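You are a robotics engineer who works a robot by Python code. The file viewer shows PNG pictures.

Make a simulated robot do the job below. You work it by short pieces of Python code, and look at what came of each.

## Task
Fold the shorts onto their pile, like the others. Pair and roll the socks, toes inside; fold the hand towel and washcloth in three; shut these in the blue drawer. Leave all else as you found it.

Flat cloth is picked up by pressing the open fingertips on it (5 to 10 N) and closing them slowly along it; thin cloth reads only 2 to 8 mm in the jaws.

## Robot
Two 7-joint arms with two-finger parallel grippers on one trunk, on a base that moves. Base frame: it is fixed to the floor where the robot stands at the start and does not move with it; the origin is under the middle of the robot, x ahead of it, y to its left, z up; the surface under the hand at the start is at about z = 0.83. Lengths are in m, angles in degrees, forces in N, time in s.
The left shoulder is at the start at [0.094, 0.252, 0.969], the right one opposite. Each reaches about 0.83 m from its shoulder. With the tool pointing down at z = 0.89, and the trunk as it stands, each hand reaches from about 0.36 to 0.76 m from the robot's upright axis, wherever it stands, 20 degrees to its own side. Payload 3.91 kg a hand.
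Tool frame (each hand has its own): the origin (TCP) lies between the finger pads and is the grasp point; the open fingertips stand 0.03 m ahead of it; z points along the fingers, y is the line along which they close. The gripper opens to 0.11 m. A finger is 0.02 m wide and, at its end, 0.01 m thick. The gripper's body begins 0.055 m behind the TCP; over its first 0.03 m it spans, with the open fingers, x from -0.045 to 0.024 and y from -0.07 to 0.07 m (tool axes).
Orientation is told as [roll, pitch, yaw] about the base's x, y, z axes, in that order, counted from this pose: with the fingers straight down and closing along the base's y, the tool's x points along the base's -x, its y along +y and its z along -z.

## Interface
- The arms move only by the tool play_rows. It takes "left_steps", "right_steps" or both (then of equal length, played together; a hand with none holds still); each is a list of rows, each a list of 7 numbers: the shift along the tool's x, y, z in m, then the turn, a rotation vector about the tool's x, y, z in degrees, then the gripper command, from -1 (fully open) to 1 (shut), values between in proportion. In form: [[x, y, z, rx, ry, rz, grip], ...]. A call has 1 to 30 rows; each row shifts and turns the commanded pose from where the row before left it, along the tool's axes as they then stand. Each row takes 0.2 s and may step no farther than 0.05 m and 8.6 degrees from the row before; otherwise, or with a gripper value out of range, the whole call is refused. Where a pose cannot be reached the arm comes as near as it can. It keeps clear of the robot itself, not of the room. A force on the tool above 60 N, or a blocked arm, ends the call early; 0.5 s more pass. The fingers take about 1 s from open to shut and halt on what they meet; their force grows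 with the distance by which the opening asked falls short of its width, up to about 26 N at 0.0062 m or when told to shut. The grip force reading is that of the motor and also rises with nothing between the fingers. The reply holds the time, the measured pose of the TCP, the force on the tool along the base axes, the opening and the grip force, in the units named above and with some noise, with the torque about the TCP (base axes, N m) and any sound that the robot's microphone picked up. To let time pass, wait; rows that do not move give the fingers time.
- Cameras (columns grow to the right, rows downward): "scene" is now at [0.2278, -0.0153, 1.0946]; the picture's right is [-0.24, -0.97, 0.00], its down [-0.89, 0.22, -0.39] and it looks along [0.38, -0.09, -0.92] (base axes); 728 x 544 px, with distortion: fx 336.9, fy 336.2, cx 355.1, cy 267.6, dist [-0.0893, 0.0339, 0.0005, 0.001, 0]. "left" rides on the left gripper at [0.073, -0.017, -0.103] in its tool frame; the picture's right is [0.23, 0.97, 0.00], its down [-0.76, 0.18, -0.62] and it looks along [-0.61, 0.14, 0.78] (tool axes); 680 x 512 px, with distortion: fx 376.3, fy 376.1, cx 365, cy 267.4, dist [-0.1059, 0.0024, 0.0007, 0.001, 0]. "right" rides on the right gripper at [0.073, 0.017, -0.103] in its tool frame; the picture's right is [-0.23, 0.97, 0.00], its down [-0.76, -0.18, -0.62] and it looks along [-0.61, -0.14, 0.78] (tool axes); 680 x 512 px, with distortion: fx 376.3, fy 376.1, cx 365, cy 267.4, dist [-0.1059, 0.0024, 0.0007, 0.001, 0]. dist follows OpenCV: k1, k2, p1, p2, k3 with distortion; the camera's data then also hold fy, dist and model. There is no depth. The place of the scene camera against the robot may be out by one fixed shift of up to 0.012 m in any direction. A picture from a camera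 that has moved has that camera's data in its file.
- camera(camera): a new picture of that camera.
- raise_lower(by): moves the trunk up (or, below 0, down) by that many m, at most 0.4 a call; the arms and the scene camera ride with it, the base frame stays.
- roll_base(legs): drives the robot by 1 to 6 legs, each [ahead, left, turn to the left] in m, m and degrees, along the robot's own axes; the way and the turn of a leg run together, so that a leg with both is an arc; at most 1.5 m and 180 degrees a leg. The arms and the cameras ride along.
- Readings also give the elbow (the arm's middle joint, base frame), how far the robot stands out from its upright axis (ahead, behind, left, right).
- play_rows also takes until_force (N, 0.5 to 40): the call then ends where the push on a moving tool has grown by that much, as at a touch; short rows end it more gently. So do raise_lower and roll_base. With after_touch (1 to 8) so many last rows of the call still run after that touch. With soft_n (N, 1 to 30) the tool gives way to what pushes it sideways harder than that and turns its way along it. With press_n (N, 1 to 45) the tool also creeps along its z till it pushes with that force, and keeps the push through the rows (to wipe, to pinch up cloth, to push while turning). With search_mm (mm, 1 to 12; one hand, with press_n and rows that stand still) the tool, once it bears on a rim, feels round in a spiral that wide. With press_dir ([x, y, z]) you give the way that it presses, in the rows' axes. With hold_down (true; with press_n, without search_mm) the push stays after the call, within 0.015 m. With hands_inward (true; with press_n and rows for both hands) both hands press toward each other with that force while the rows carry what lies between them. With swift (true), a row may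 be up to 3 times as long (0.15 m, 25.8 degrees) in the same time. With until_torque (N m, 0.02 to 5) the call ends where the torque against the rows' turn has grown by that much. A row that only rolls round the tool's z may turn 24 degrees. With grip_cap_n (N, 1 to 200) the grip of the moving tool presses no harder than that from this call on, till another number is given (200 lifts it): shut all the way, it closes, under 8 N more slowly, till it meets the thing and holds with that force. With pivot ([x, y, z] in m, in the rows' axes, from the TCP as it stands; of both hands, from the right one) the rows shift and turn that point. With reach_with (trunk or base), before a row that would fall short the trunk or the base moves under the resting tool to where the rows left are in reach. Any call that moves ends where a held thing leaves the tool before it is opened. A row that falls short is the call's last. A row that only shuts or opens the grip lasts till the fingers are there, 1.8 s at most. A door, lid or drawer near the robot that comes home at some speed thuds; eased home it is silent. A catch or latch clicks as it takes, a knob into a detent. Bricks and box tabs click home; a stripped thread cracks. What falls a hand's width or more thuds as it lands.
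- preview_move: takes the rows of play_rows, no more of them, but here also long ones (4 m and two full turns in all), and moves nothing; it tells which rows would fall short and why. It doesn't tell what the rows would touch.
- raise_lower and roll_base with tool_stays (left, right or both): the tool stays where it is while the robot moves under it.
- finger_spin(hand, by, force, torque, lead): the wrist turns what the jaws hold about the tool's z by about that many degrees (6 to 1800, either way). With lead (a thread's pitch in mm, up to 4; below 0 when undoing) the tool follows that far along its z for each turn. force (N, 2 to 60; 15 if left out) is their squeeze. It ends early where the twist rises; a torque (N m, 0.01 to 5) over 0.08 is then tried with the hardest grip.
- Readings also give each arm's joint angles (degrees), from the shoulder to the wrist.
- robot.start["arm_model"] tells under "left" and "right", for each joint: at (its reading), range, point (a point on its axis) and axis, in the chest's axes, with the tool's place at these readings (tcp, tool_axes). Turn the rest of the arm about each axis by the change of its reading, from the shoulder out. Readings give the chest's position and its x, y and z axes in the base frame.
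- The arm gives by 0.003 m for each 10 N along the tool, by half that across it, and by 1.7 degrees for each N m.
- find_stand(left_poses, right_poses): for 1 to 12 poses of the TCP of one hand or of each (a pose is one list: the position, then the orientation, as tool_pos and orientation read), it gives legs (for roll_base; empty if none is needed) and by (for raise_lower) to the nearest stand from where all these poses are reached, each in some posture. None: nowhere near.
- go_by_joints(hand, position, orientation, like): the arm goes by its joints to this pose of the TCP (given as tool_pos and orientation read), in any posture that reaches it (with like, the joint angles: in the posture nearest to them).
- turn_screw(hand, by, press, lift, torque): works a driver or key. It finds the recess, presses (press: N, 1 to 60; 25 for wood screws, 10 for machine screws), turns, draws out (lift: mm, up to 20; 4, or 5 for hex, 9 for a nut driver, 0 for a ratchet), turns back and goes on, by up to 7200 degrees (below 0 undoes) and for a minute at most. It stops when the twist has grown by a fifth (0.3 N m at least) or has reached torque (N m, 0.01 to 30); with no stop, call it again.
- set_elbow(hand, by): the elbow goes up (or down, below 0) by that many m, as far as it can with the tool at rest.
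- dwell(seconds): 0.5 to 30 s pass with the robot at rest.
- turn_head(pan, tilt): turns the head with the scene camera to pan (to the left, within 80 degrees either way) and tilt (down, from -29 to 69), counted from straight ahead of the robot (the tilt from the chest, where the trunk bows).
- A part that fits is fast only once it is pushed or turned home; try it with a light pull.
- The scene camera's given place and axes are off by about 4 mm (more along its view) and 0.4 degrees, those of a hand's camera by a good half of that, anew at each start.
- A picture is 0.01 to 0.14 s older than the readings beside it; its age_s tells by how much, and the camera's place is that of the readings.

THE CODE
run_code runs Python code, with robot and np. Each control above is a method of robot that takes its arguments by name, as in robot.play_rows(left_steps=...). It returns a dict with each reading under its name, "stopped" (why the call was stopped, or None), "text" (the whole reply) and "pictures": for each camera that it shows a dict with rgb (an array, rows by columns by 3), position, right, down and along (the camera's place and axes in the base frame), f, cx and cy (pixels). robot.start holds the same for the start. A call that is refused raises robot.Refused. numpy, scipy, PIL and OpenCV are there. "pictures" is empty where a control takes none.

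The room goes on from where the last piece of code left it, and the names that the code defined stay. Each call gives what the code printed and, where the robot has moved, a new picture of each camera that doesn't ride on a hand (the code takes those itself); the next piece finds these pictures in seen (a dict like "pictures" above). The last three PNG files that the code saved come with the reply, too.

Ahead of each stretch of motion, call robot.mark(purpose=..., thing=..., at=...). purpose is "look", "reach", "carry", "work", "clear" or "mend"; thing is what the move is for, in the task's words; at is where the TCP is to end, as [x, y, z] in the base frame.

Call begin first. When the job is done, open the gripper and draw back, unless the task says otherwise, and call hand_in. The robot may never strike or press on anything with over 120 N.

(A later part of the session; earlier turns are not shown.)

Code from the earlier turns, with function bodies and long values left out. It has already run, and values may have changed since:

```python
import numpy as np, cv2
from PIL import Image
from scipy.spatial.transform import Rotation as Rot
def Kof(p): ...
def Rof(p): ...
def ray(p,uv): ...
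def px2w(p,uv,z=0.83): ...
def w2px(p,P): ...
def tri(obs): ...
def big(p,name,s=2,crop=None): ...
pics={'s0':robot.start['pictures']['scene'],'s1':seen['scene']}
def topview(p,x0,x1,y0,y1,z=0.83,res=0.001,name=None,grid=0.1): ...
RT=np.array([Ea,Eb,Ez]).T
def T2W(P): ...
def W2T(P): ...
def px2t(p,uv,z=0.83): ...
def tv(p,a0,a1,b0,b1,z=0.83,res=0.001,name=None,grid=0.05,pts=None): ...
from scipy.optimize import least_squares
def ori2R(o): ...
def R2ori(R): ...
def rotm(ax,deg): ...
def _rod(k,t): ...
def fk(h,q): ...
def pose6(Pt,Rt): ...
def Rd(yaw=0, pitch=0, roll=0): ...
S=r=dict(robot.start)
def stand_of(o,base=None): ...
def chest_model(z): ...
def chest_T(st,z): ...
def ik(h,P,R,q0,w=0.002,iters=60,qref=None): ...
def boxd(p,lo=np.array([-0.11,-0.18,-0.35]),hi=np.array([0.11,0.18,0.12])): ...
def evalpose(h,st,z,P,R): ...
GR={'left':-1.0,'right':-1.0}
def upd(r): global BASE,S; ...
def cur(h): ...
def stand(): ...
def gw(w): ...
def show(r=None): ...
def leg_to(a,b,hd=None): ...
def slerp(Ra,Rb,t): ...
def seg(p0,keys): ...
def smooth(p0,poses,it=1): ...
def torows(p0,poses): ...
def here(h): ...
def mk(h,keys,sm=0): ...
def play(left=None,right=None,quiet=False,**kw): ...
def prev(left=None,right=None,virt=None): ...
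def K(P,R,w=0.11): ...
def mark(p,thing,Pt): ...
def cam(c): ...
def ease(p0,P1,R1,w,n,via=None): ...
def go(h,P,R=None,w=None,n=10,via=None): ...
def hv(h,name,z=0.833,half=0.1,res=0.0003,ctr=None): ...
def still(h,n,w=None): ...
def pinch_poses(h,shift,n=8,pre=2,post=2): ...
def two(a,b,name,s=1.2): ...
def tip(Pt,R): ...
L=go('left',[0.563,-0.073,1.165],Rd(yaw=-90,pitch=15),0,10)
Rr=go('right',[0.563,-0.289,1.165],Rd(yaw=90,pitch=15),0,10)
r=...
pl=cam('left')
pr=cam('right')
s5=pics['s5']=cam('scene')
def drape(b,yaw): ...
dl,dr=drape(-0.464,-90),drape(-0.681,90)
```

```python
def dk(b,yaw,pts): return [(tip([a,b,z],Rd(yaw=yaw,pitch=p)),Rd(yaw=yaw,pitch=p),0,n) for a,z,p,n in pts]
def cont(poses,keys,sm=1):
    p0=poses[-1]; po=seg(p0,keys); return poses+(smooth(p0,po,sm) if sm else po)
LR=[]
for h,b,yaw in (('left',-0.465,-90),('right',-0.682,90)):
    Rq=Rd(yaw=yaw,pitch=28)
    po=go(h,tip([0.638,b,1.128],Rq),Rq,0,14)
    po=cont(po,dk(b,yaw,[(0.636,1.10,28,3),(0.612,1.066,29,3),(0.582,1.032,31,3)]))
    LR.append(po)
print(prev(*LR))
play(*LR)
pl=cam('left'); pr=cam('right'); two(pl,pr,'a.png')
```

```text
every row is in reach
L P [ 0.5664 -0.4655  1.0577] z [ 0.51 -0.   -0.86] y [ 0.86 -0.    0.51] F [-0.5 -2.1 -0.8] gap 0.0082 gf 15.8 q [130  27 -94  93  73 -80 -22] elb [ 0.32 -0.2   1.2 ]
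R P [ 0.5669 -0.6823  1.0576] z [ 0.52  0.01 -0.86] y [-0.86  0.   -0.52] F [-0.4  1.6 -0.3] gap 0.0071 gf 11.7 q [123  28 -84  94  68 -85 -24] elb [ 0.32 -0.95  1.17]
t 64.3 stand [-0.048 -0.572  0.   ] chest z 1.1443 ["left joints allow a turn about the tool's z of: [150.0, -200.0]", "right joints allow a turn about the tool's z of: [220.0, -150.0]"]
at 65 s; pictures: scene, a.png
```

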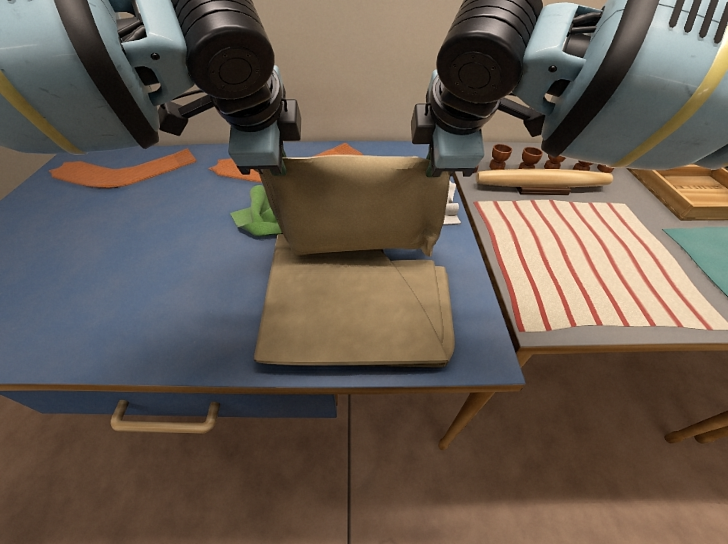

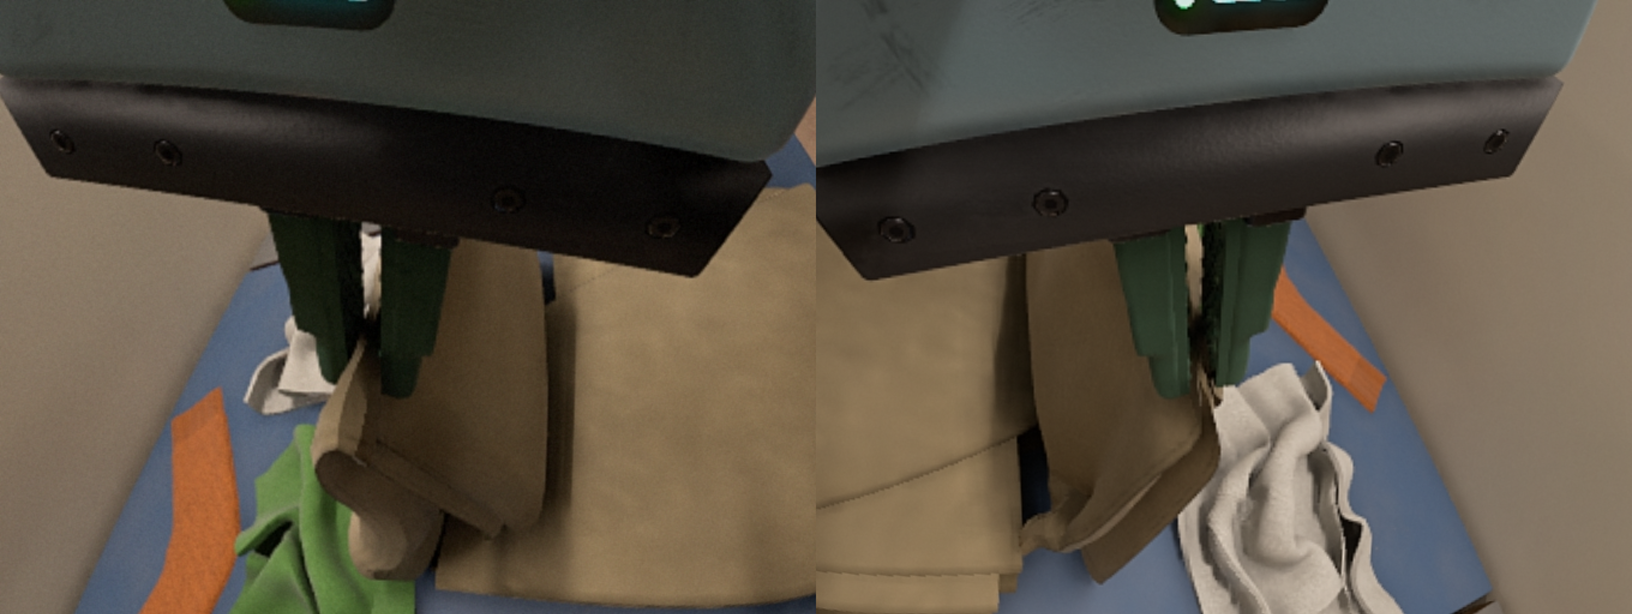

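```python
def crop2(p,box,s):
    x0,y0,x1,y1=box; im=p['rgb'][::-1,::-1][y0:y1,x0:x1]
    im=(255*(im/255.)**0.7).astype(np.uint8)
    return cv2.resize(im,None,fx=s,fy=s,interpolation=cv2.INTER_CUBIC)
pl=cam('left'); pr=cam('right')
Image.fromarray(np.hstack([crop2(pl,(220,250,500,512),3),crop2(pr,(130,250,410,512),3)])).save('a.png')
big(cam('scene'),'b.png',5,crop=(220,140,480,300))
def hp(p,uv,z):  # pixel in the turned picture
    uv=np.array(uv,float).reshape(-1,2); return px2t(p,np.c_[679-uv[:,0],511-uv[:,1]],z)
print(hp(pl,[(325,483),(300,470),(365,490),(415,447)],0.84))
```

```text
[[ 0.6746 -0.423   0.84  ]
 [ 0.7011 -0.4294  0.84  ]
 [ 0.6391 -0.423   0.84  ]
 [ 0.6034 -0.458   0.84  ]]
at 65 s; pictures: a.png, b.png
```

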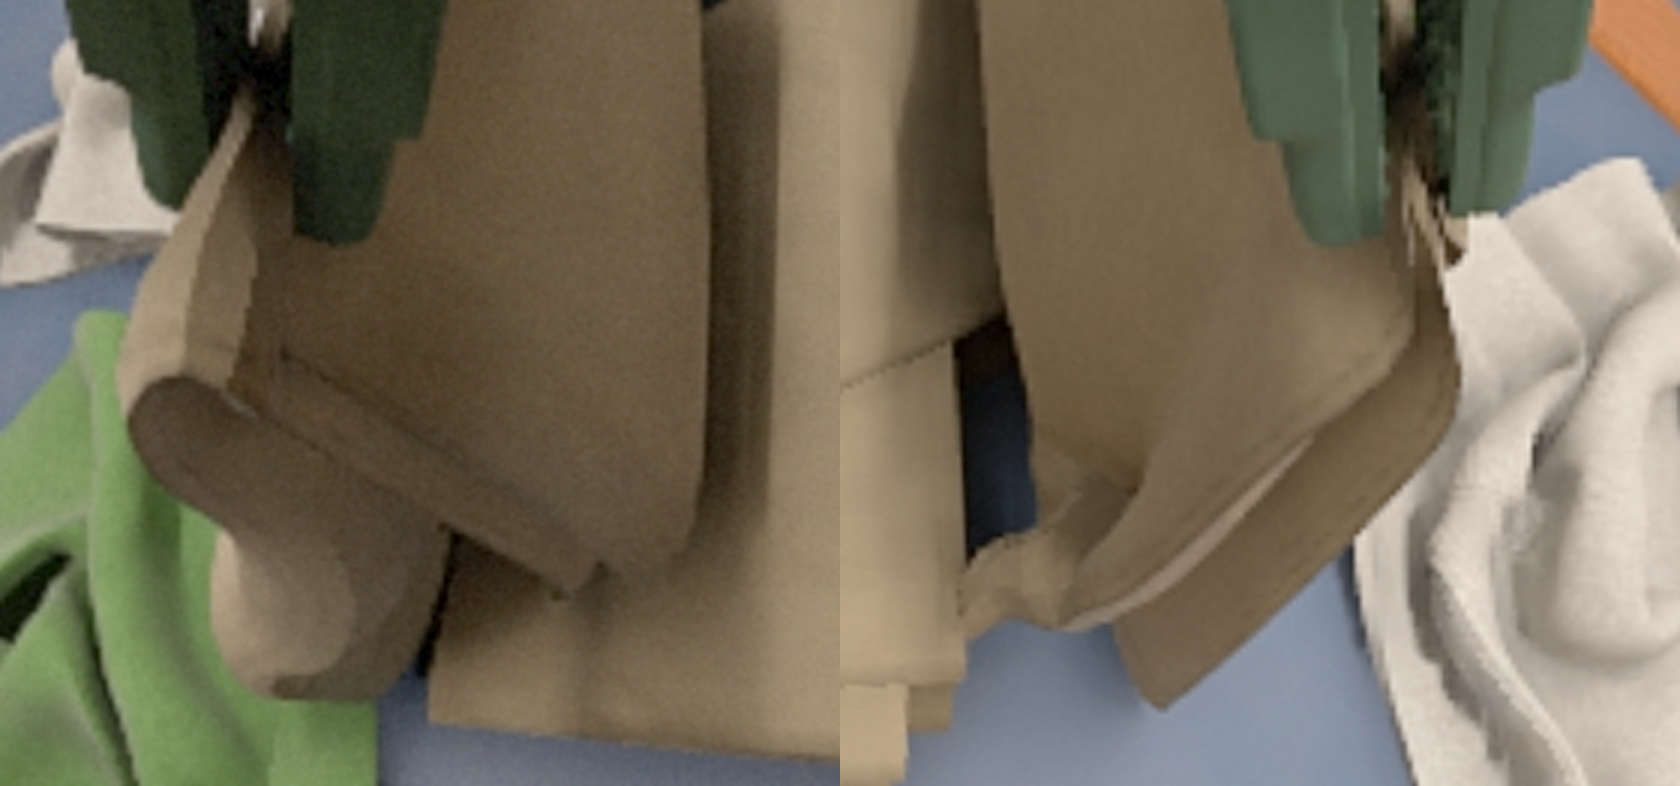

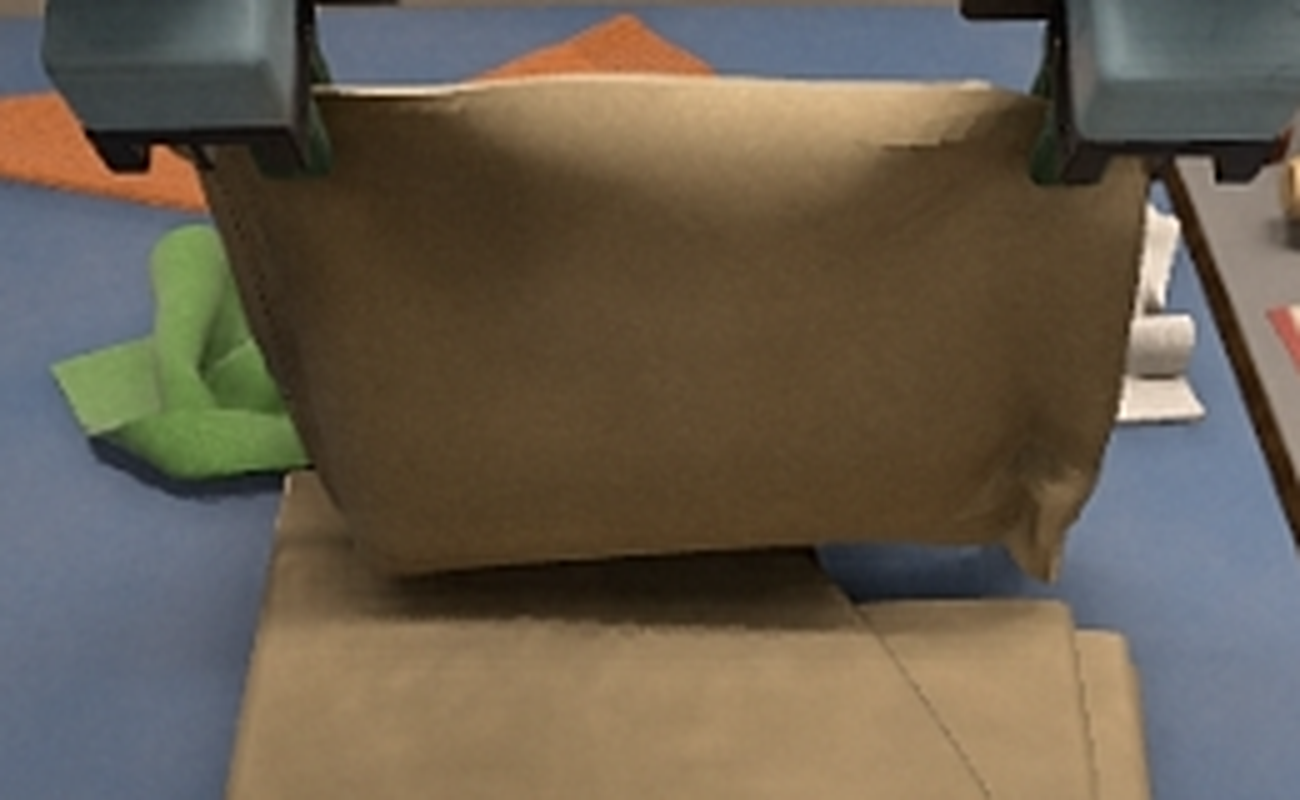

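```python
LR=[]
for h,b,yaw in (('left',-0.463,-90),('right',-0.680,90)):
    LR.append(smooth(here(h),seg(here(h),dk(b,yaw,[(0.545,1.008,33,3),(0.485,0.968,39,4),(0.43,0.922,46,4),(0.392,0.886,52,4)])),1))
print(prev(*LR))
play(*LR)
pl=cam('left'); pr=cam('right'); two(pl,pr,'a.png')
big(cam('scene'),'b.png',3.5,crop=(170,170,530,430))
```

```text
every row is in reach
L P [ 0.3686 -0.4635  0.9036] z [ 0.79 -0.   -0.61] y [0.61 0.   0.79] F [-0.4 -0.8 -0.1] gap 0.0082 gf 15.4 q [ 114   28 -115  140   22 -100   27] elb [ 0.32 -0.18  1.11]
R P [ 0.368  -0.68    0.9049] z [ 0.79 -0.   -0.61] y [-0.61 -0.   -0.79] F [ 1.1  0.8 -0.4] gap 0.0071 gf 12.1 q [ 106   31 -106  141   18 -104   19] elb [ 0.31 -0.97  1.07]
t 68.1 stand [-0.048 -0.572  0.   ] chest z 1.1431 ["left joints allow a turn about the tool's z of: [240.0, -240.0]", "right joints allow a turn about the tool's z of: [240.0, -240.0]"]
at 68 s; pictures: scene, a.png, b.png
```

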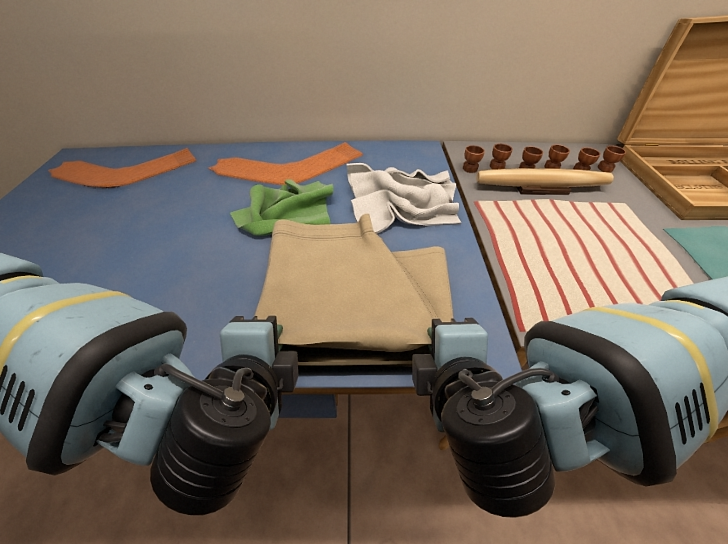

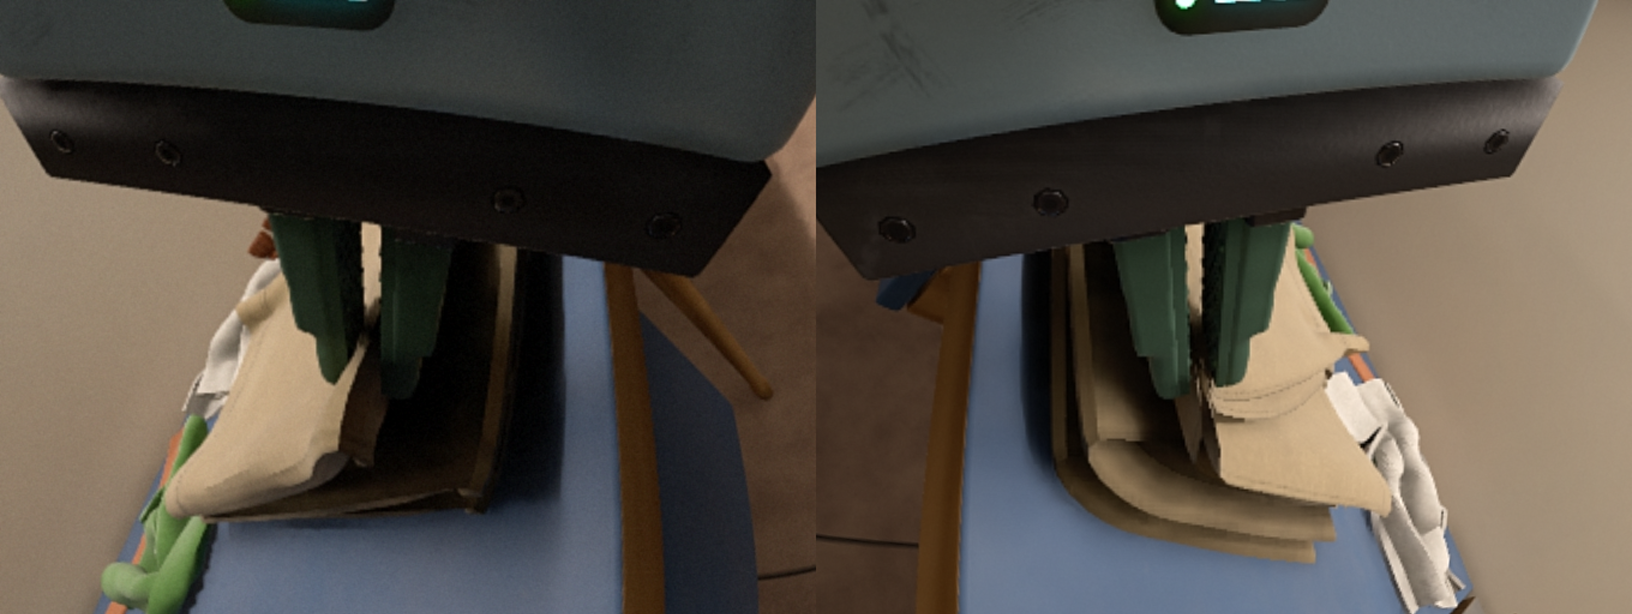

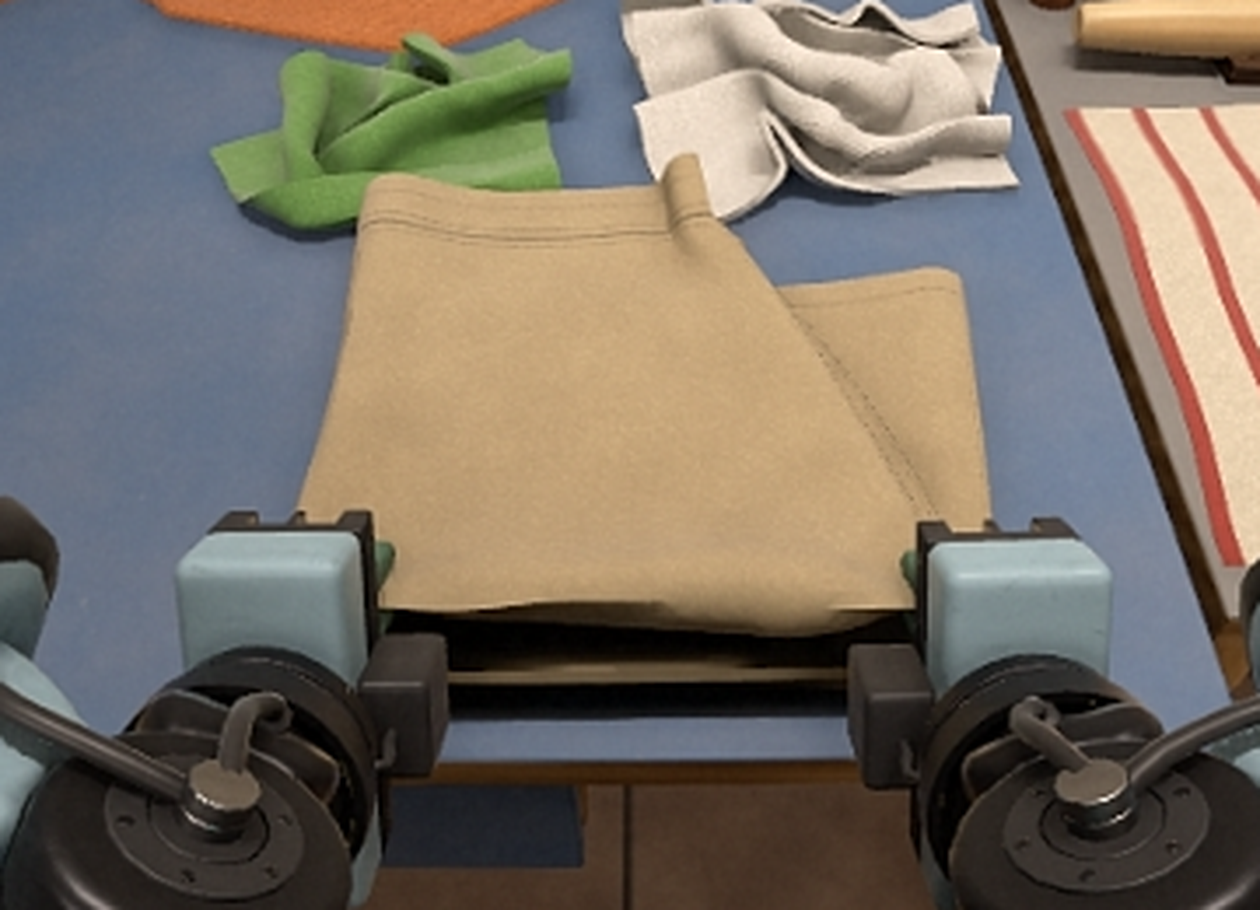

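```python
LR=[]
for h,b,yaw,s in (('left',-0.463,-90,1),('right',-0.680,90,-1)):
    Rq=Rd(yaw=yaw,pitch=52); R2=Rd(yaw=yaw,pitch=42)
    po=mk(h,[(tip([0.388,b,0.881],Rq),Rq,0,1),(tip([0.387,b,0.884],Rq),Rq,0.028,3),(tip([0.378,b+s*0.065,0.885],Rq),Rq,0.03,4),(tip([0.40,b+s*0.085,0.96],R2),R2,0.05,4)],sm=1)
    LR.append(po)
print(prev(*LR))
mark('clear','shorts',LR[0][-1][0])
play(*LR)
s6=pics['s6']=cam('scene')
big(s6,'b.png',3.5,crop=(170,170,530,430))
pl=cam('left'); pr=cam('right'); two(pl,pr,'a.png')
```

```text
left hand would fall short: row 6, 7, 8, 9, 10 (row 6: joint 4 at its end (1 is at the shoulder); short by 0.008 m and 0.0 degrees; the last pose is in reach with the trunk moved by 0.05 m; with reach_with the robot looks for a place from which the rows are in reach)
right hand would fall short: row 6, 7, 8, 9, 10 (row 6: joint 4 at its end (1 is at the shoulder); short by 0.009 m and 0.0 degrees; the last pose is in reach with the trunk moved by 0.05 m; with reach_with the robot looks for a place from which the rows are in reach)
L P [ 0.3607 -0.4379  0.9031] z [ 0.79  0.   -0.62] y [ 0.62 -0.    0.79] F [-1.4 -0.1  0.3] gap 0.0279 gf 0.2 q [ 115   33 -117  144   19  -99   27] elb [ 0.31 -0.16  1.11]
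R P [ 0.3616 -0.7039  0.9022] z [ 0.79 -0.   -0.62] y [-0.62 -0.   -0.79] F [ 0.1 -0.   0.1] gap 0.0286 gf 0.1 q [ 106   36 -109  144   16 -102   19] elb [ 0.29 -1.    1.07]
t 69.8 stand [-0.048 -0.572  0.   ] chest z 1.1439 ['left hand out of reach, approached as far as the arm can: row 6 (row 6: joint 4 at its end (1 is at the shoulder); short by 0.008 m and 0.0 degrees)', 'right hand out of reach, approached as far as the arm can: row 6 (row 6: joint 4 at its end (1 is at the shoulder); short by 0.009 m and 0.0 degrees)', "left joints allow a turn about the tool's z of: [230.0, -250.0]", "right joints allow a turn about the tool's z of: [250.0, -230.0]"]
at 70 s; pictures: scene, b.png, a.png
```

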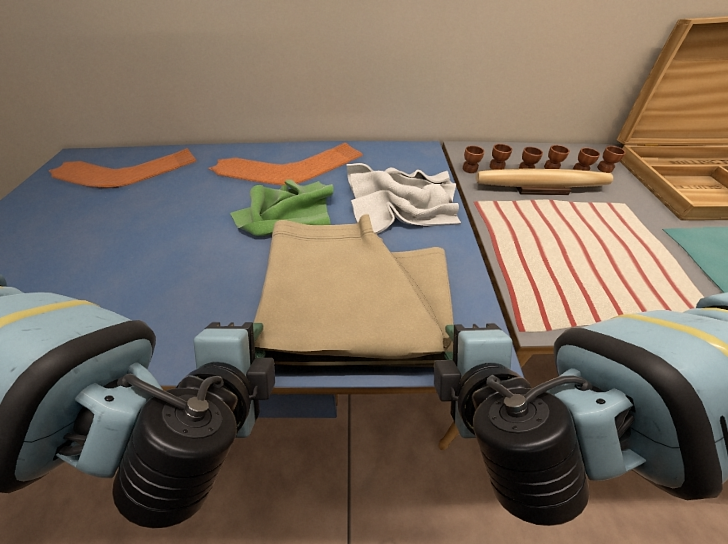

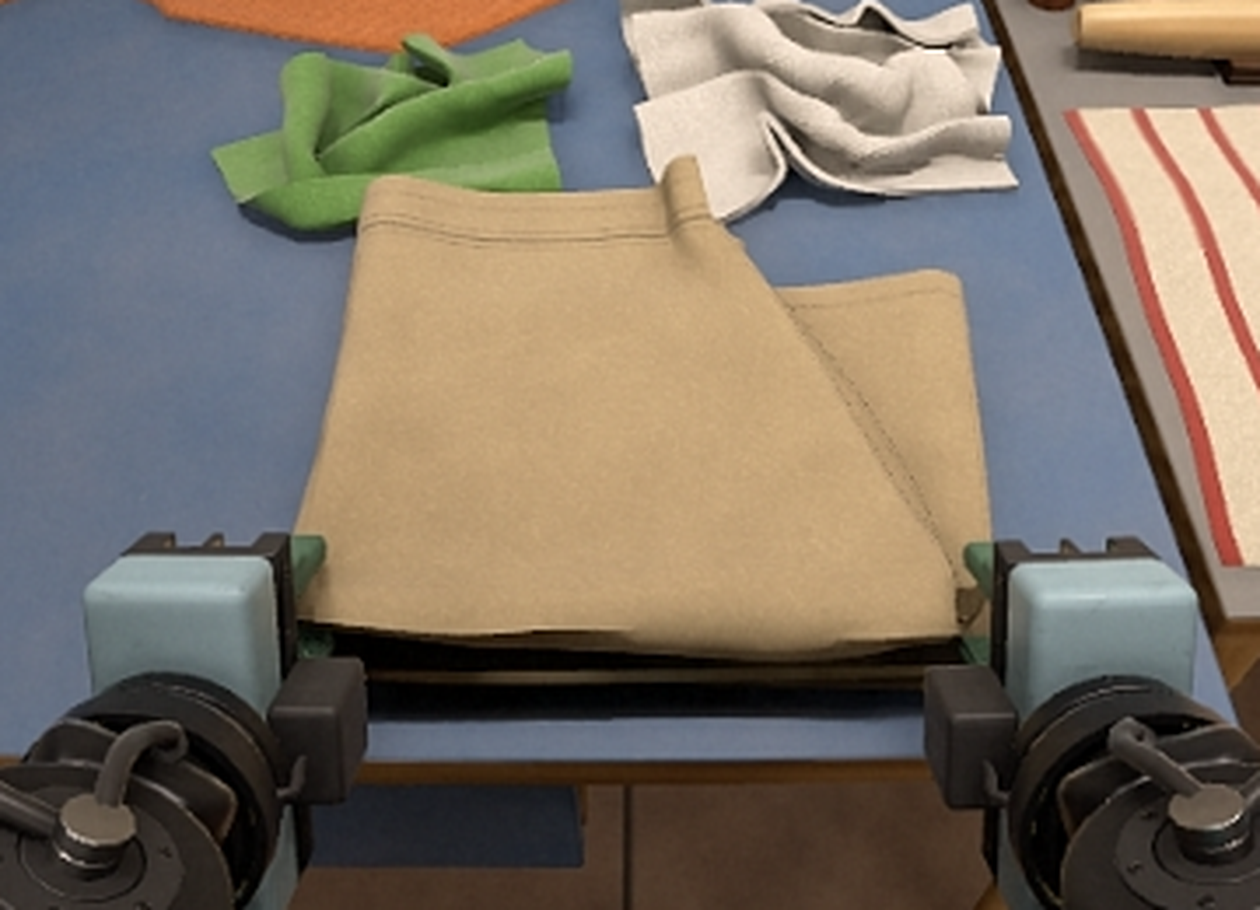

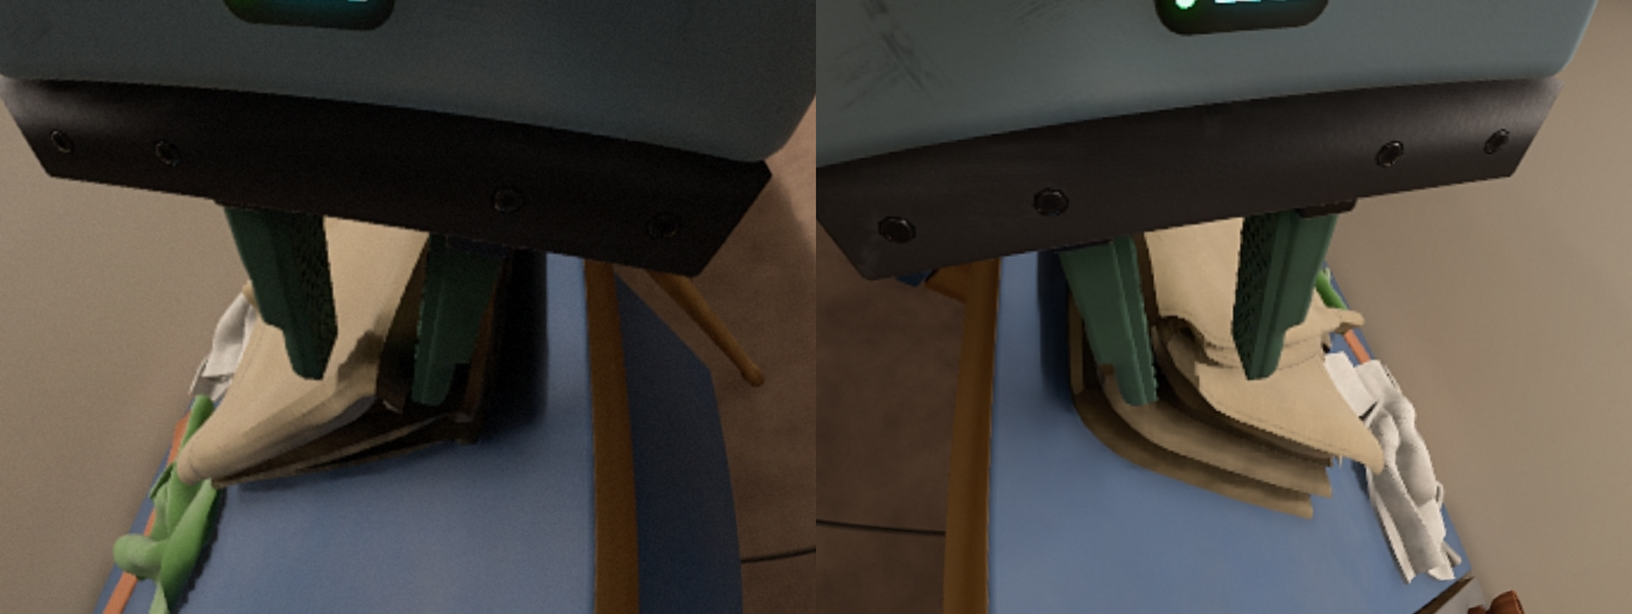

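```python
def run(left=None,right=None,**kw):
    n=max(len(v) for v in (left,right) if v is not None)
    l=None if left is None else left+[left[-1]]*(n-len(left)); r_=None if right is None else right+[right[-1]]*(n-len(right))
    st=max(1,int(np.ceil(n/30))); idx=list(range(n-1,-1,-st))[::-1]
    t=prev(None if l is None else [l[i] for i in idx],None if r_ is None else [r_[i] for i in idx])
    if not t.startswith('every row is in reach'): raise RuntimeError('preview: '+t)
    return play(l,r_,**kw)
GR['left']=GR['right']=gw(0.028)
LR=[]
for h,b,yaw,s in (('left',-0.463,-90,1),('right',-0.680,90,-1)):
    Rq=Rd(yaw=yaw,pitch=44); R2=Rd(yaw=yaw,pitch=25)
    po=mk(h,[(tip([0.386,b+s*0.065,0.886],Rq),Rq,0.03,3),(tip([0.42,b+s*0.085,0.96],R2),R2,0.03,4)],sm=1)
    LR.append(po)
run(*LR)
s6=pics['s6']=cam('scene')
big(s6,'b.png',3.5,crop=(170,170,530,430))
pl=cam('left'); pr=cam('right'); two(pl,pr,'a.png')
tv(s6,0.3,1.08,-0.85,0.33,z=0.835,res=0.0009,name='c.png');
```

```text
Traceback (most recent call last):
  File "code33", line 15, in <module>
    run(*LR)
    ~~~^^^^^
  File "code33", line 7, in run
    if not t.startswith('every row is in reach'): raise RuntimeError('preview: '+t)
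                                                  ^^^^^^^^^^^^^^^^^^^^^^^^^^^^^^^^^
RuntimeError: preview: left hand would fall short: row 1, 2 (row 1: joint 4 at its end (1 is at the shoulder); short by 0.008 m and 1.0 degrees; another posture of the arm reaches the last pose; with reach_with the robot looks for a place from which the rows are in reach)
right hand would fall short: row 1, 2 (row 1: joint 4 at its end (1 is at the shoulder); short by 0.008 m and 1.0 degrees; another posture of the arm reaches the last pose; with reach_with the robot looks for a place from which the rows are in reach)
at 70 s; pictures: scene
```

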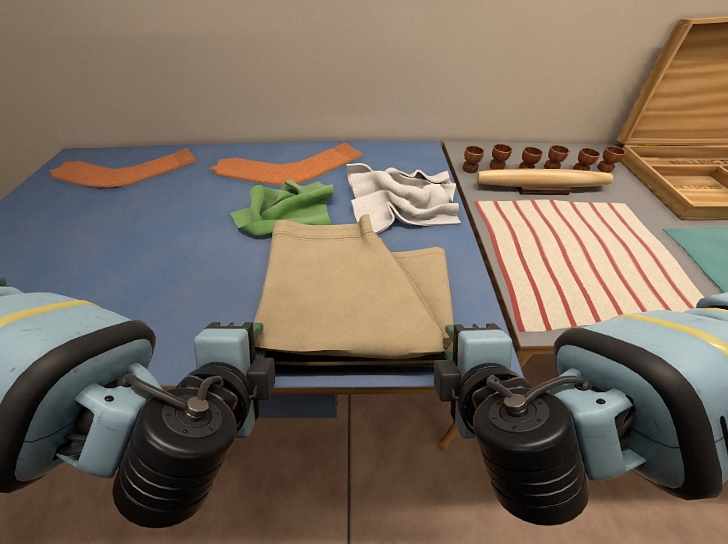

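```python
LR=[]
for h,b,yaw,s in (('left',-0.463,-90,1),('right',-0.680,90,-1)):
    Rq=rotm([0,0,1],s*12)@Rd(yaw=yaw,pitch=48); R2=rotm([0,0,1],s*12)@Rd(yaw=yaw,pitch=28)
    po=mk(h,[(tip([0.39,b+s*0.062,0.886],Rq),Rq,0.03,3),(tip([0.43,b+s*0.085,0.96],R2),R2,0.03,4)],sm=1)
    LR.append(po)
run(*LR)
s6=pics['s6']=cam('scene')
big(s6,'b.png',3.5,crop=(170,170,530,430))
pl=cam('left'); pr=cam('right'); two(pl,pr,'a.png')
tv(s6,0.3,1.08,-0.85,0.33,z=0.835,res=0.0009,name='c.png');
```

```text
L P [ 0.416  -0.3804  0.9862] z [ 0.46  0.1  -0.88] y [0.86 0.19 0.47] F [-0.7 -0.3  0.4] gap 0.0309 gf 0.0 q [127  46 -97 130  68 -89   7] elb [ 0.26 -0.1   1.17]
R P [ 0.4158 -0.7618  0.9866] z [ 0.46 -0.1  -0.88] y [-0.86  0.18 -0.47] F [ 0.1 -0.2  0.1] gap 0.0286 gf 0.1 q [117  47 -86 130  65 -96   4] elb [ 0.27 -1.05  1.14]
t 71.7 stand [-0.048 -0.572  0.   ] chest z 1.1427 ["left joints allow a turn about the tool's z of: [190.0, -180.0]", "right joints allow a turn about the tool's z of: [180.0, -180.0]"]
at 72 s; pictures: scene, b.png, a.png, c.png
```

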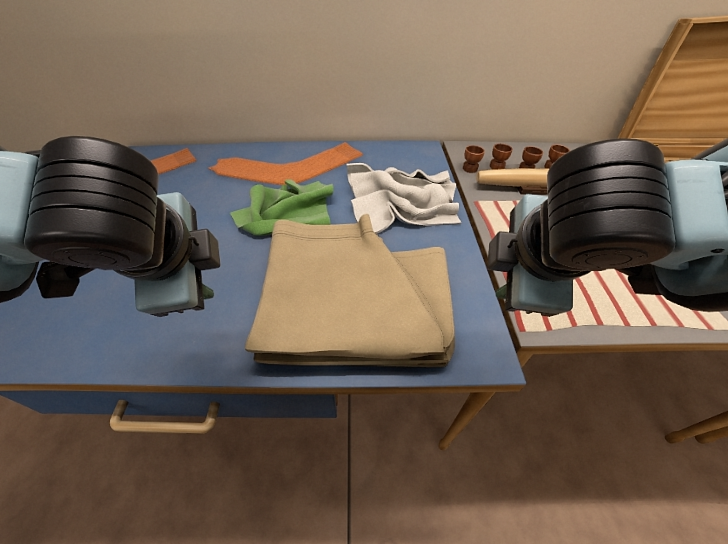

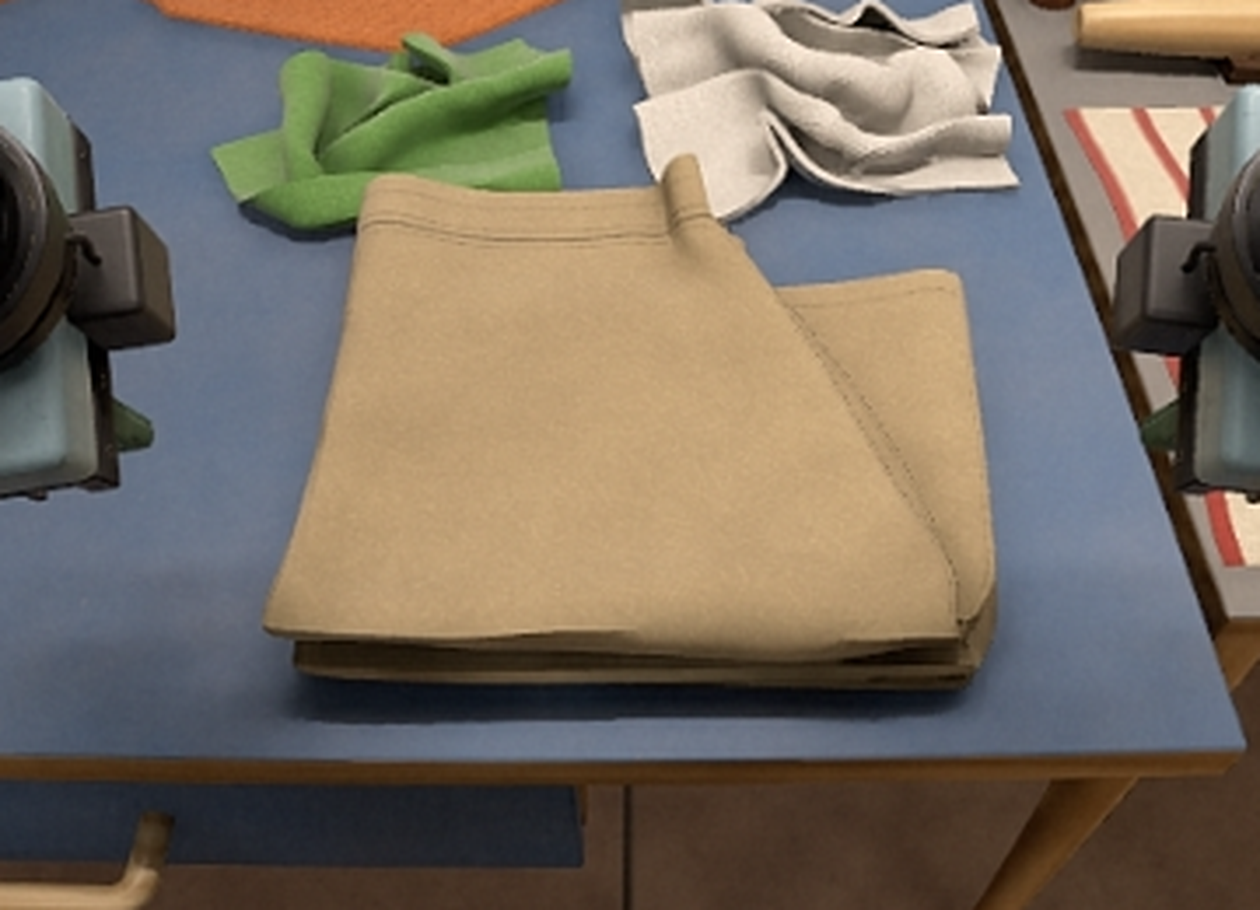

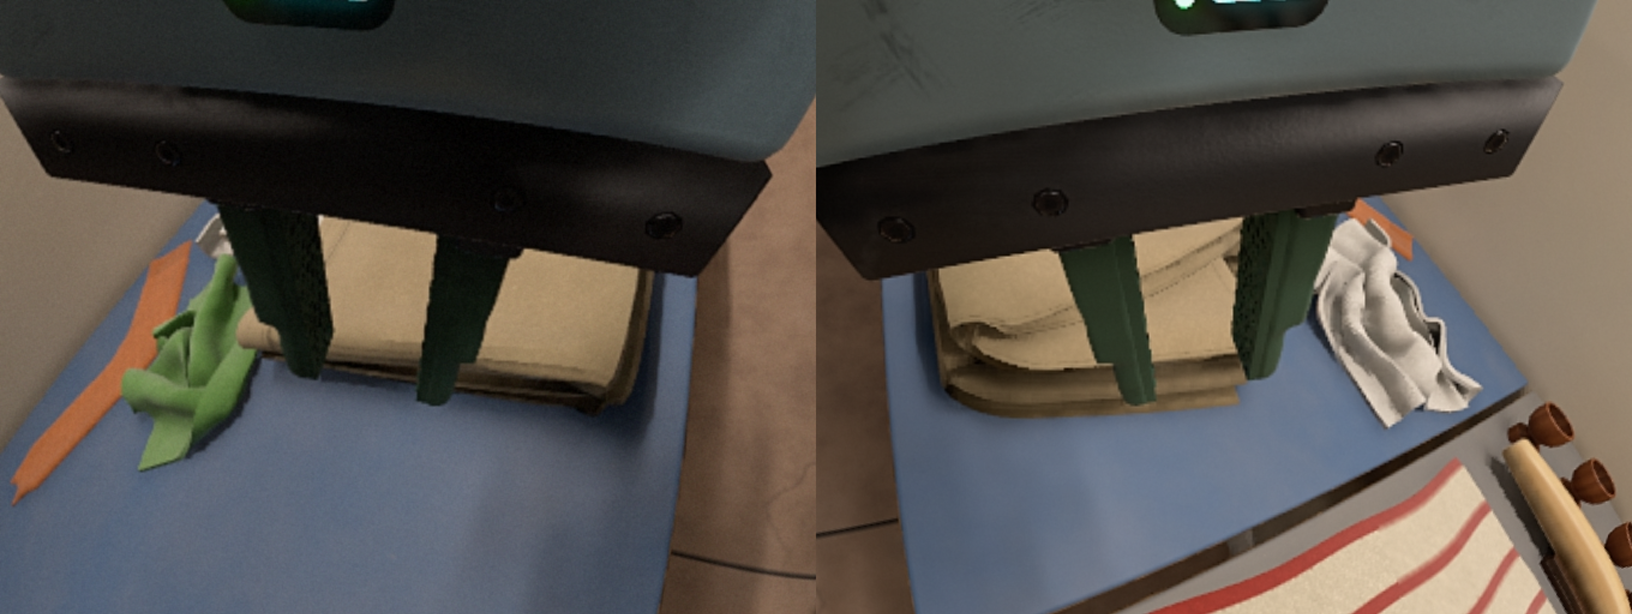

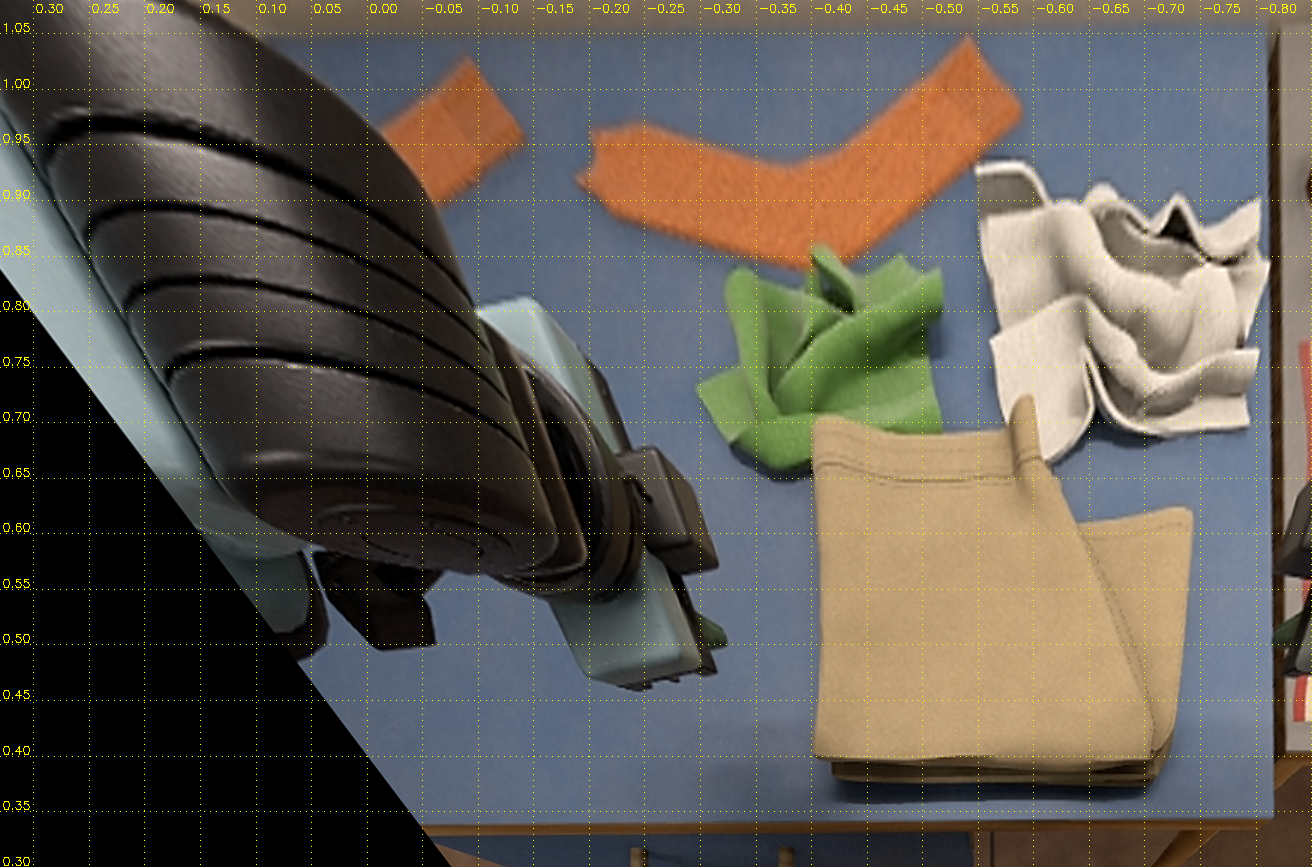

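```python
def chestT():
    return W2T(S['chest position']),RT.T@np.array(S['chest axes']).T
def fkT(h,q,ch=None):
    c,Rc=ch or chestT(); p,R,pts,axs=fk(h,q); return c+Rc@p,Rc@R,c+pts@Rc.T,axs@Rc.T
for h in ('left','right'):
    p,R,pts,axs=fkT(h,S[h+'_joint angles']); print(h,p,cur(h)[0],np.degrees(Rot.from_matrix(R@cur(h)[1].T).magnitude()))
ch0=chest_T((0,0,0),1.143)
for tgt in ([0.48,0.0,1.08],[0.52,-0.05,1.08],[0.45,0.05,1.05],[0.55,-0.05,1.12]):
  for el in (5,15):
    def f(x):
        p,R,pts,axs=fkT('right',np.r_[x,0,0,0],ch0); return np.r_[p-tgt,0.3*(R[2,2]-np.sin(np.radians(el)))]
    o=least_squares(f,[60,50,-60,110],bounds=([-60,-20,-140,5],[165,140,140,140]))
    p,R,pts,axs=fkT('right',np.r_[o.x,0,0,0],ch0)
    print(tgt,el,np.round(o.x),round(o.cost,6),'z',np.round(R[:,2],2),'yaw',round(np.degrees(np.arctan2(R[1,2],R[0,2]))),'elbow',np.round(pts[3],2),'j5.j7',np.round(axs[4]@axs[6],3),np.round(axs[6]@R[:,2],2))
for j5 in (-160,-80,0,80,160):
    p,R,pts,axs=fkT('right',np.r_[o.x,j5,0,0],ch0); print(j5,p,R[:,2],R[:,0])
# the curl
s6=pics['s6']
print(px2t(s6,[(364.5,214.5),(366,232)],0.885),px2t(s6,[(358,223),(360,238)],0.862))
```

```text
left [ 0.4155 -0.3805  0.9859] [ 0.416  -0.3804  0.9862] 0.10658626975723931
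right [ 0.4153 -0.7617  0.9861] [ 0.4158 -0.7618  0.9866] 0.10323066576799886
[0.48, 0.0, 1.08] 5 [ 95.  45. -77. 120.] 0.0 z [0.29 0.95 0.09] yaw 73 elbow [ 0.31 -0.47  1.04] j5.j7 1.0 1.0
[0.48, 0.0, 1.08] 15 [ 76.  39. -61. 120.] 0.0 z [0.34 0.9  0.26] yaw 69 elbow [ 0.28 -0.44  0.96] j5.j7 1.0 1.0
[0.52, -0.05, 1.08] 5 [ 93.  50. -73. 118.] 0.0 z [0.42 0.9  0.09] yaw 65 elbow [ 0.29 -0.49  1.04] j5.j7 1.0 1.0
[0.52, -0.05, 1.08] 15 [ 73.  43. -55. 118.] 0.0 z [0.46 0.85 0.26] yaw 61 elbow [ 0.26 -0.46  0.96] j5.j7 1.0 1.0
[0.45, 0.05, 1.05] 5 [ 91.  37. -79. 119.] 0.0 z [0.2  0.98 0.09] yaw 79 elbow [ 0.32 -0.43  1.02] j5.j7 1.0 1.0
[0.45, 0.05, 1.05] 15 [ 73.  32. -65. 119.] 0.0 z [0.27 0.93 0.26] yaw 74 elbow [ 0.29 -0.41  0.94] j5.j7 1.0 1.0
[0.55, -0.05, 1.12] 5 [103.  48. -78. 114.] 0.0 z [0.44 0.89 0.09] yaw 64 elbow [ 0.3  -0.48  1.08] j5.j7 1.0 1.0
[0.55, -0.05, 1.12] 15 [ 83.  43. -59. 114.] 0.0 z [0.46 0.85 0.26] yaw 61 elbow [ 0.29 -0.46  1.  ] j5.j7 1.0 1.0
-160 [ 0.55 -0.05  1.12] [0.4644 0.8469 0.259 ] [-0.7508  0.2214  0.6223]
-80 [ 0.55 -0.05  1.12] [0.4644 0.847  0.2588] [ 0.3322 -0.4375  0.8356]
0 [ 0.55 -0.05  1.12] [0.4643 0.847  0.2588] [ 0.8662 -0.3733 -0.3321]
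80 [ 0.55 -0.05  1.12] [0.4642 0.847  0.2589] [-0.0314  0.3079 -0.9509]
160 [ 0.55 -0.05  1.12] [0.4643 0.8469 0.259 ] [-0.8771  0.4803  0.0018]
[[ 0.6601 -0.5888  0.885 ]
 [ 0.6101 -0.5906  0.885 ]] [[ 0.662  -0.5765  0.862 ]
 [ 0.6188 -0.5801  0.862 ]]
at 72 s; pictures: none, as the robot has not moved
```

```python
Rs=Rd(yaw=90,pitch=8)
Rr=go('right',tip([0.622,-0.562,0.905],Rs),Rs,0.012,15,via=[[0.55,-0.64,1.0]])
RH1=rotm([0,0,1],6)@Rd(yaw=180,pitch=12)
L=go('left',[0.62,-0.33,0.98],RH1,0.045,15)
mark('work','shorts',tip([0.622,-0.62,0.875],Rs))
run(L,Rr)
pr=cam('right'); pl=cam('left'); two(pl,pr,'a.png')
```

```text
L P [ 0.6205 -0.3306  0.9806] z [ 0.21  0.02 -0.98] y [ 0.1  -0.99  0.  ] F [-0.7 -0.   0.1] gap 0.0439 gf 0.1 q [ 125   30  -99   67   90  -79 -137] elb [ 0.31 -0.18  1.17]
R P [ 0.6178 -0.5625  0.9355] z [ 0.14  0.01 -0.99] y [-0.99  0.   -0.14] F [-0.2  0.2  0.3] gap 0.0116 gf 0.1 q [114  -9 -84  32  78 -85 -49] elb [ 0.34 -0.74  1.12]
t 75.2 stand [-0.048 -0.572  0.   ] chest z 1.144 ["left joints allow a turn about the tool's z of: [30.0, -310.0]", "right joints allow a turn about the tool's z of: [220.0, -120.0]"]
at 75 s; pictures: scene, a.png
```

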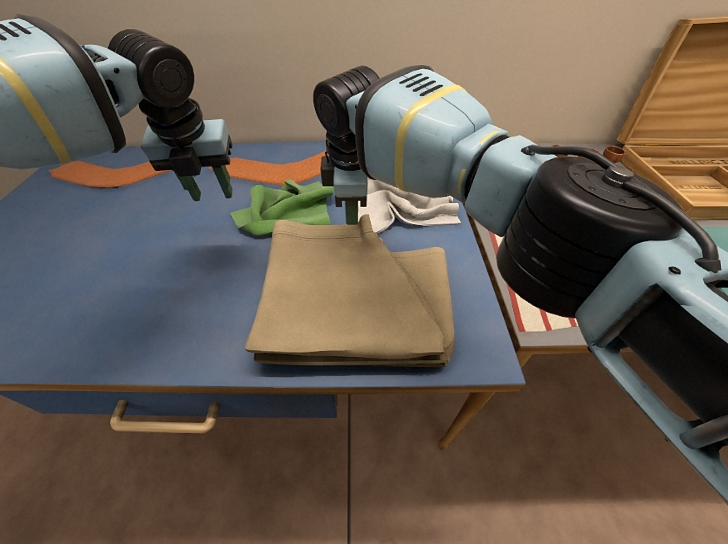

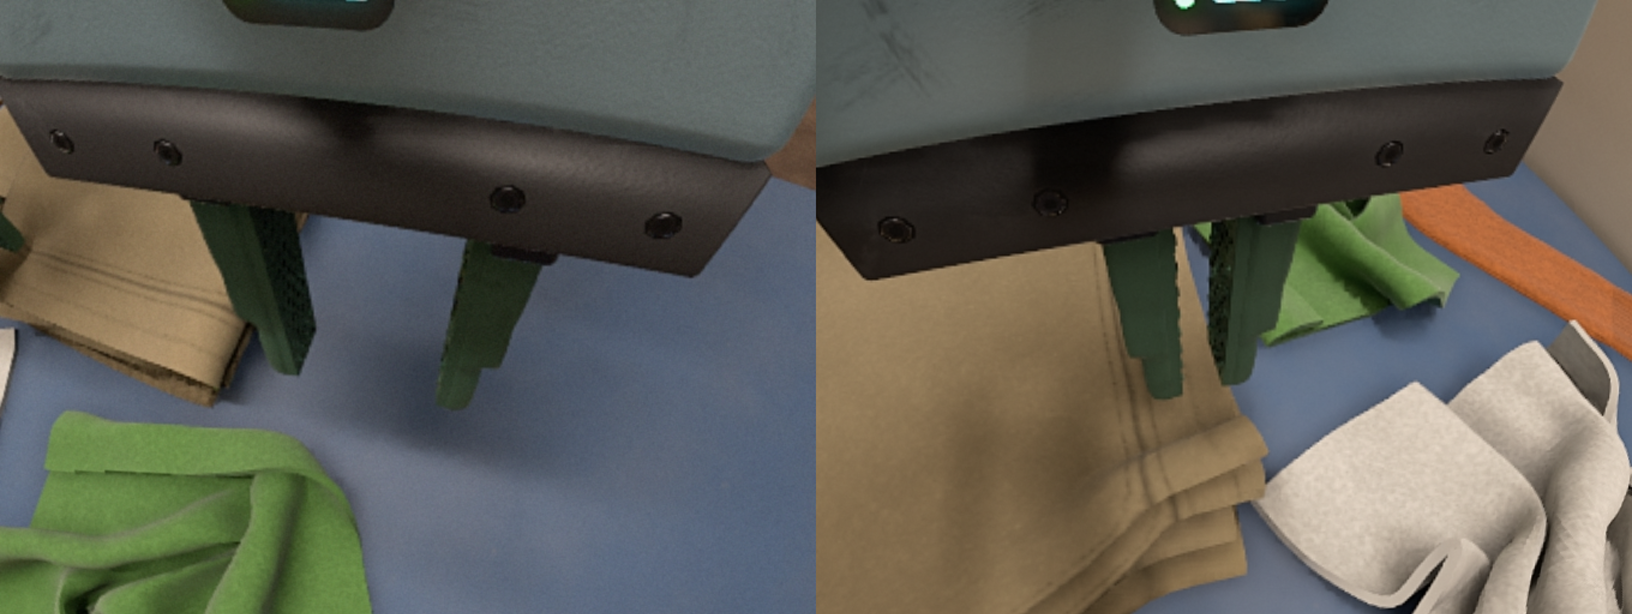

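```python
def T_(uv): return (679-uv[0],511-uv[1])
def triT(obs):
    X,e=tri(obs); return W2T(X),e
print('curl top far',triT([(pr,T_((362,350))),(s6,(365,214.5))]))
print('curl base far',triT([(pr,T_((351,340))),(s6,(358.5,222.5))]))
print('waist L far',triT([(pl,T_((178,322))),(s6,(277,220))]))
Image.fromarray(crop2(pr,(220,280,460,512),4)).save('a.png')
big(s6,'b.png',10,crop=(330,200,410,260))
```

```text
curl top far (array([ 0.6339, -0.5872,  0.9079]), [array([ 1.3, -5.3]), array([-0.8, -0.7])])
curl base far (array([ 0.6376, -0.5747,  0.8868]), [array([ 2.1, -7.3]), array([-1.3, -1.1])])
waist L far (array([ 0.6456, -0.4186,  0.8807]), [array([ 7.2, -1. ]), array([-1.8,  1.3])])
at 75 s; pictures: a.png, b.png
```

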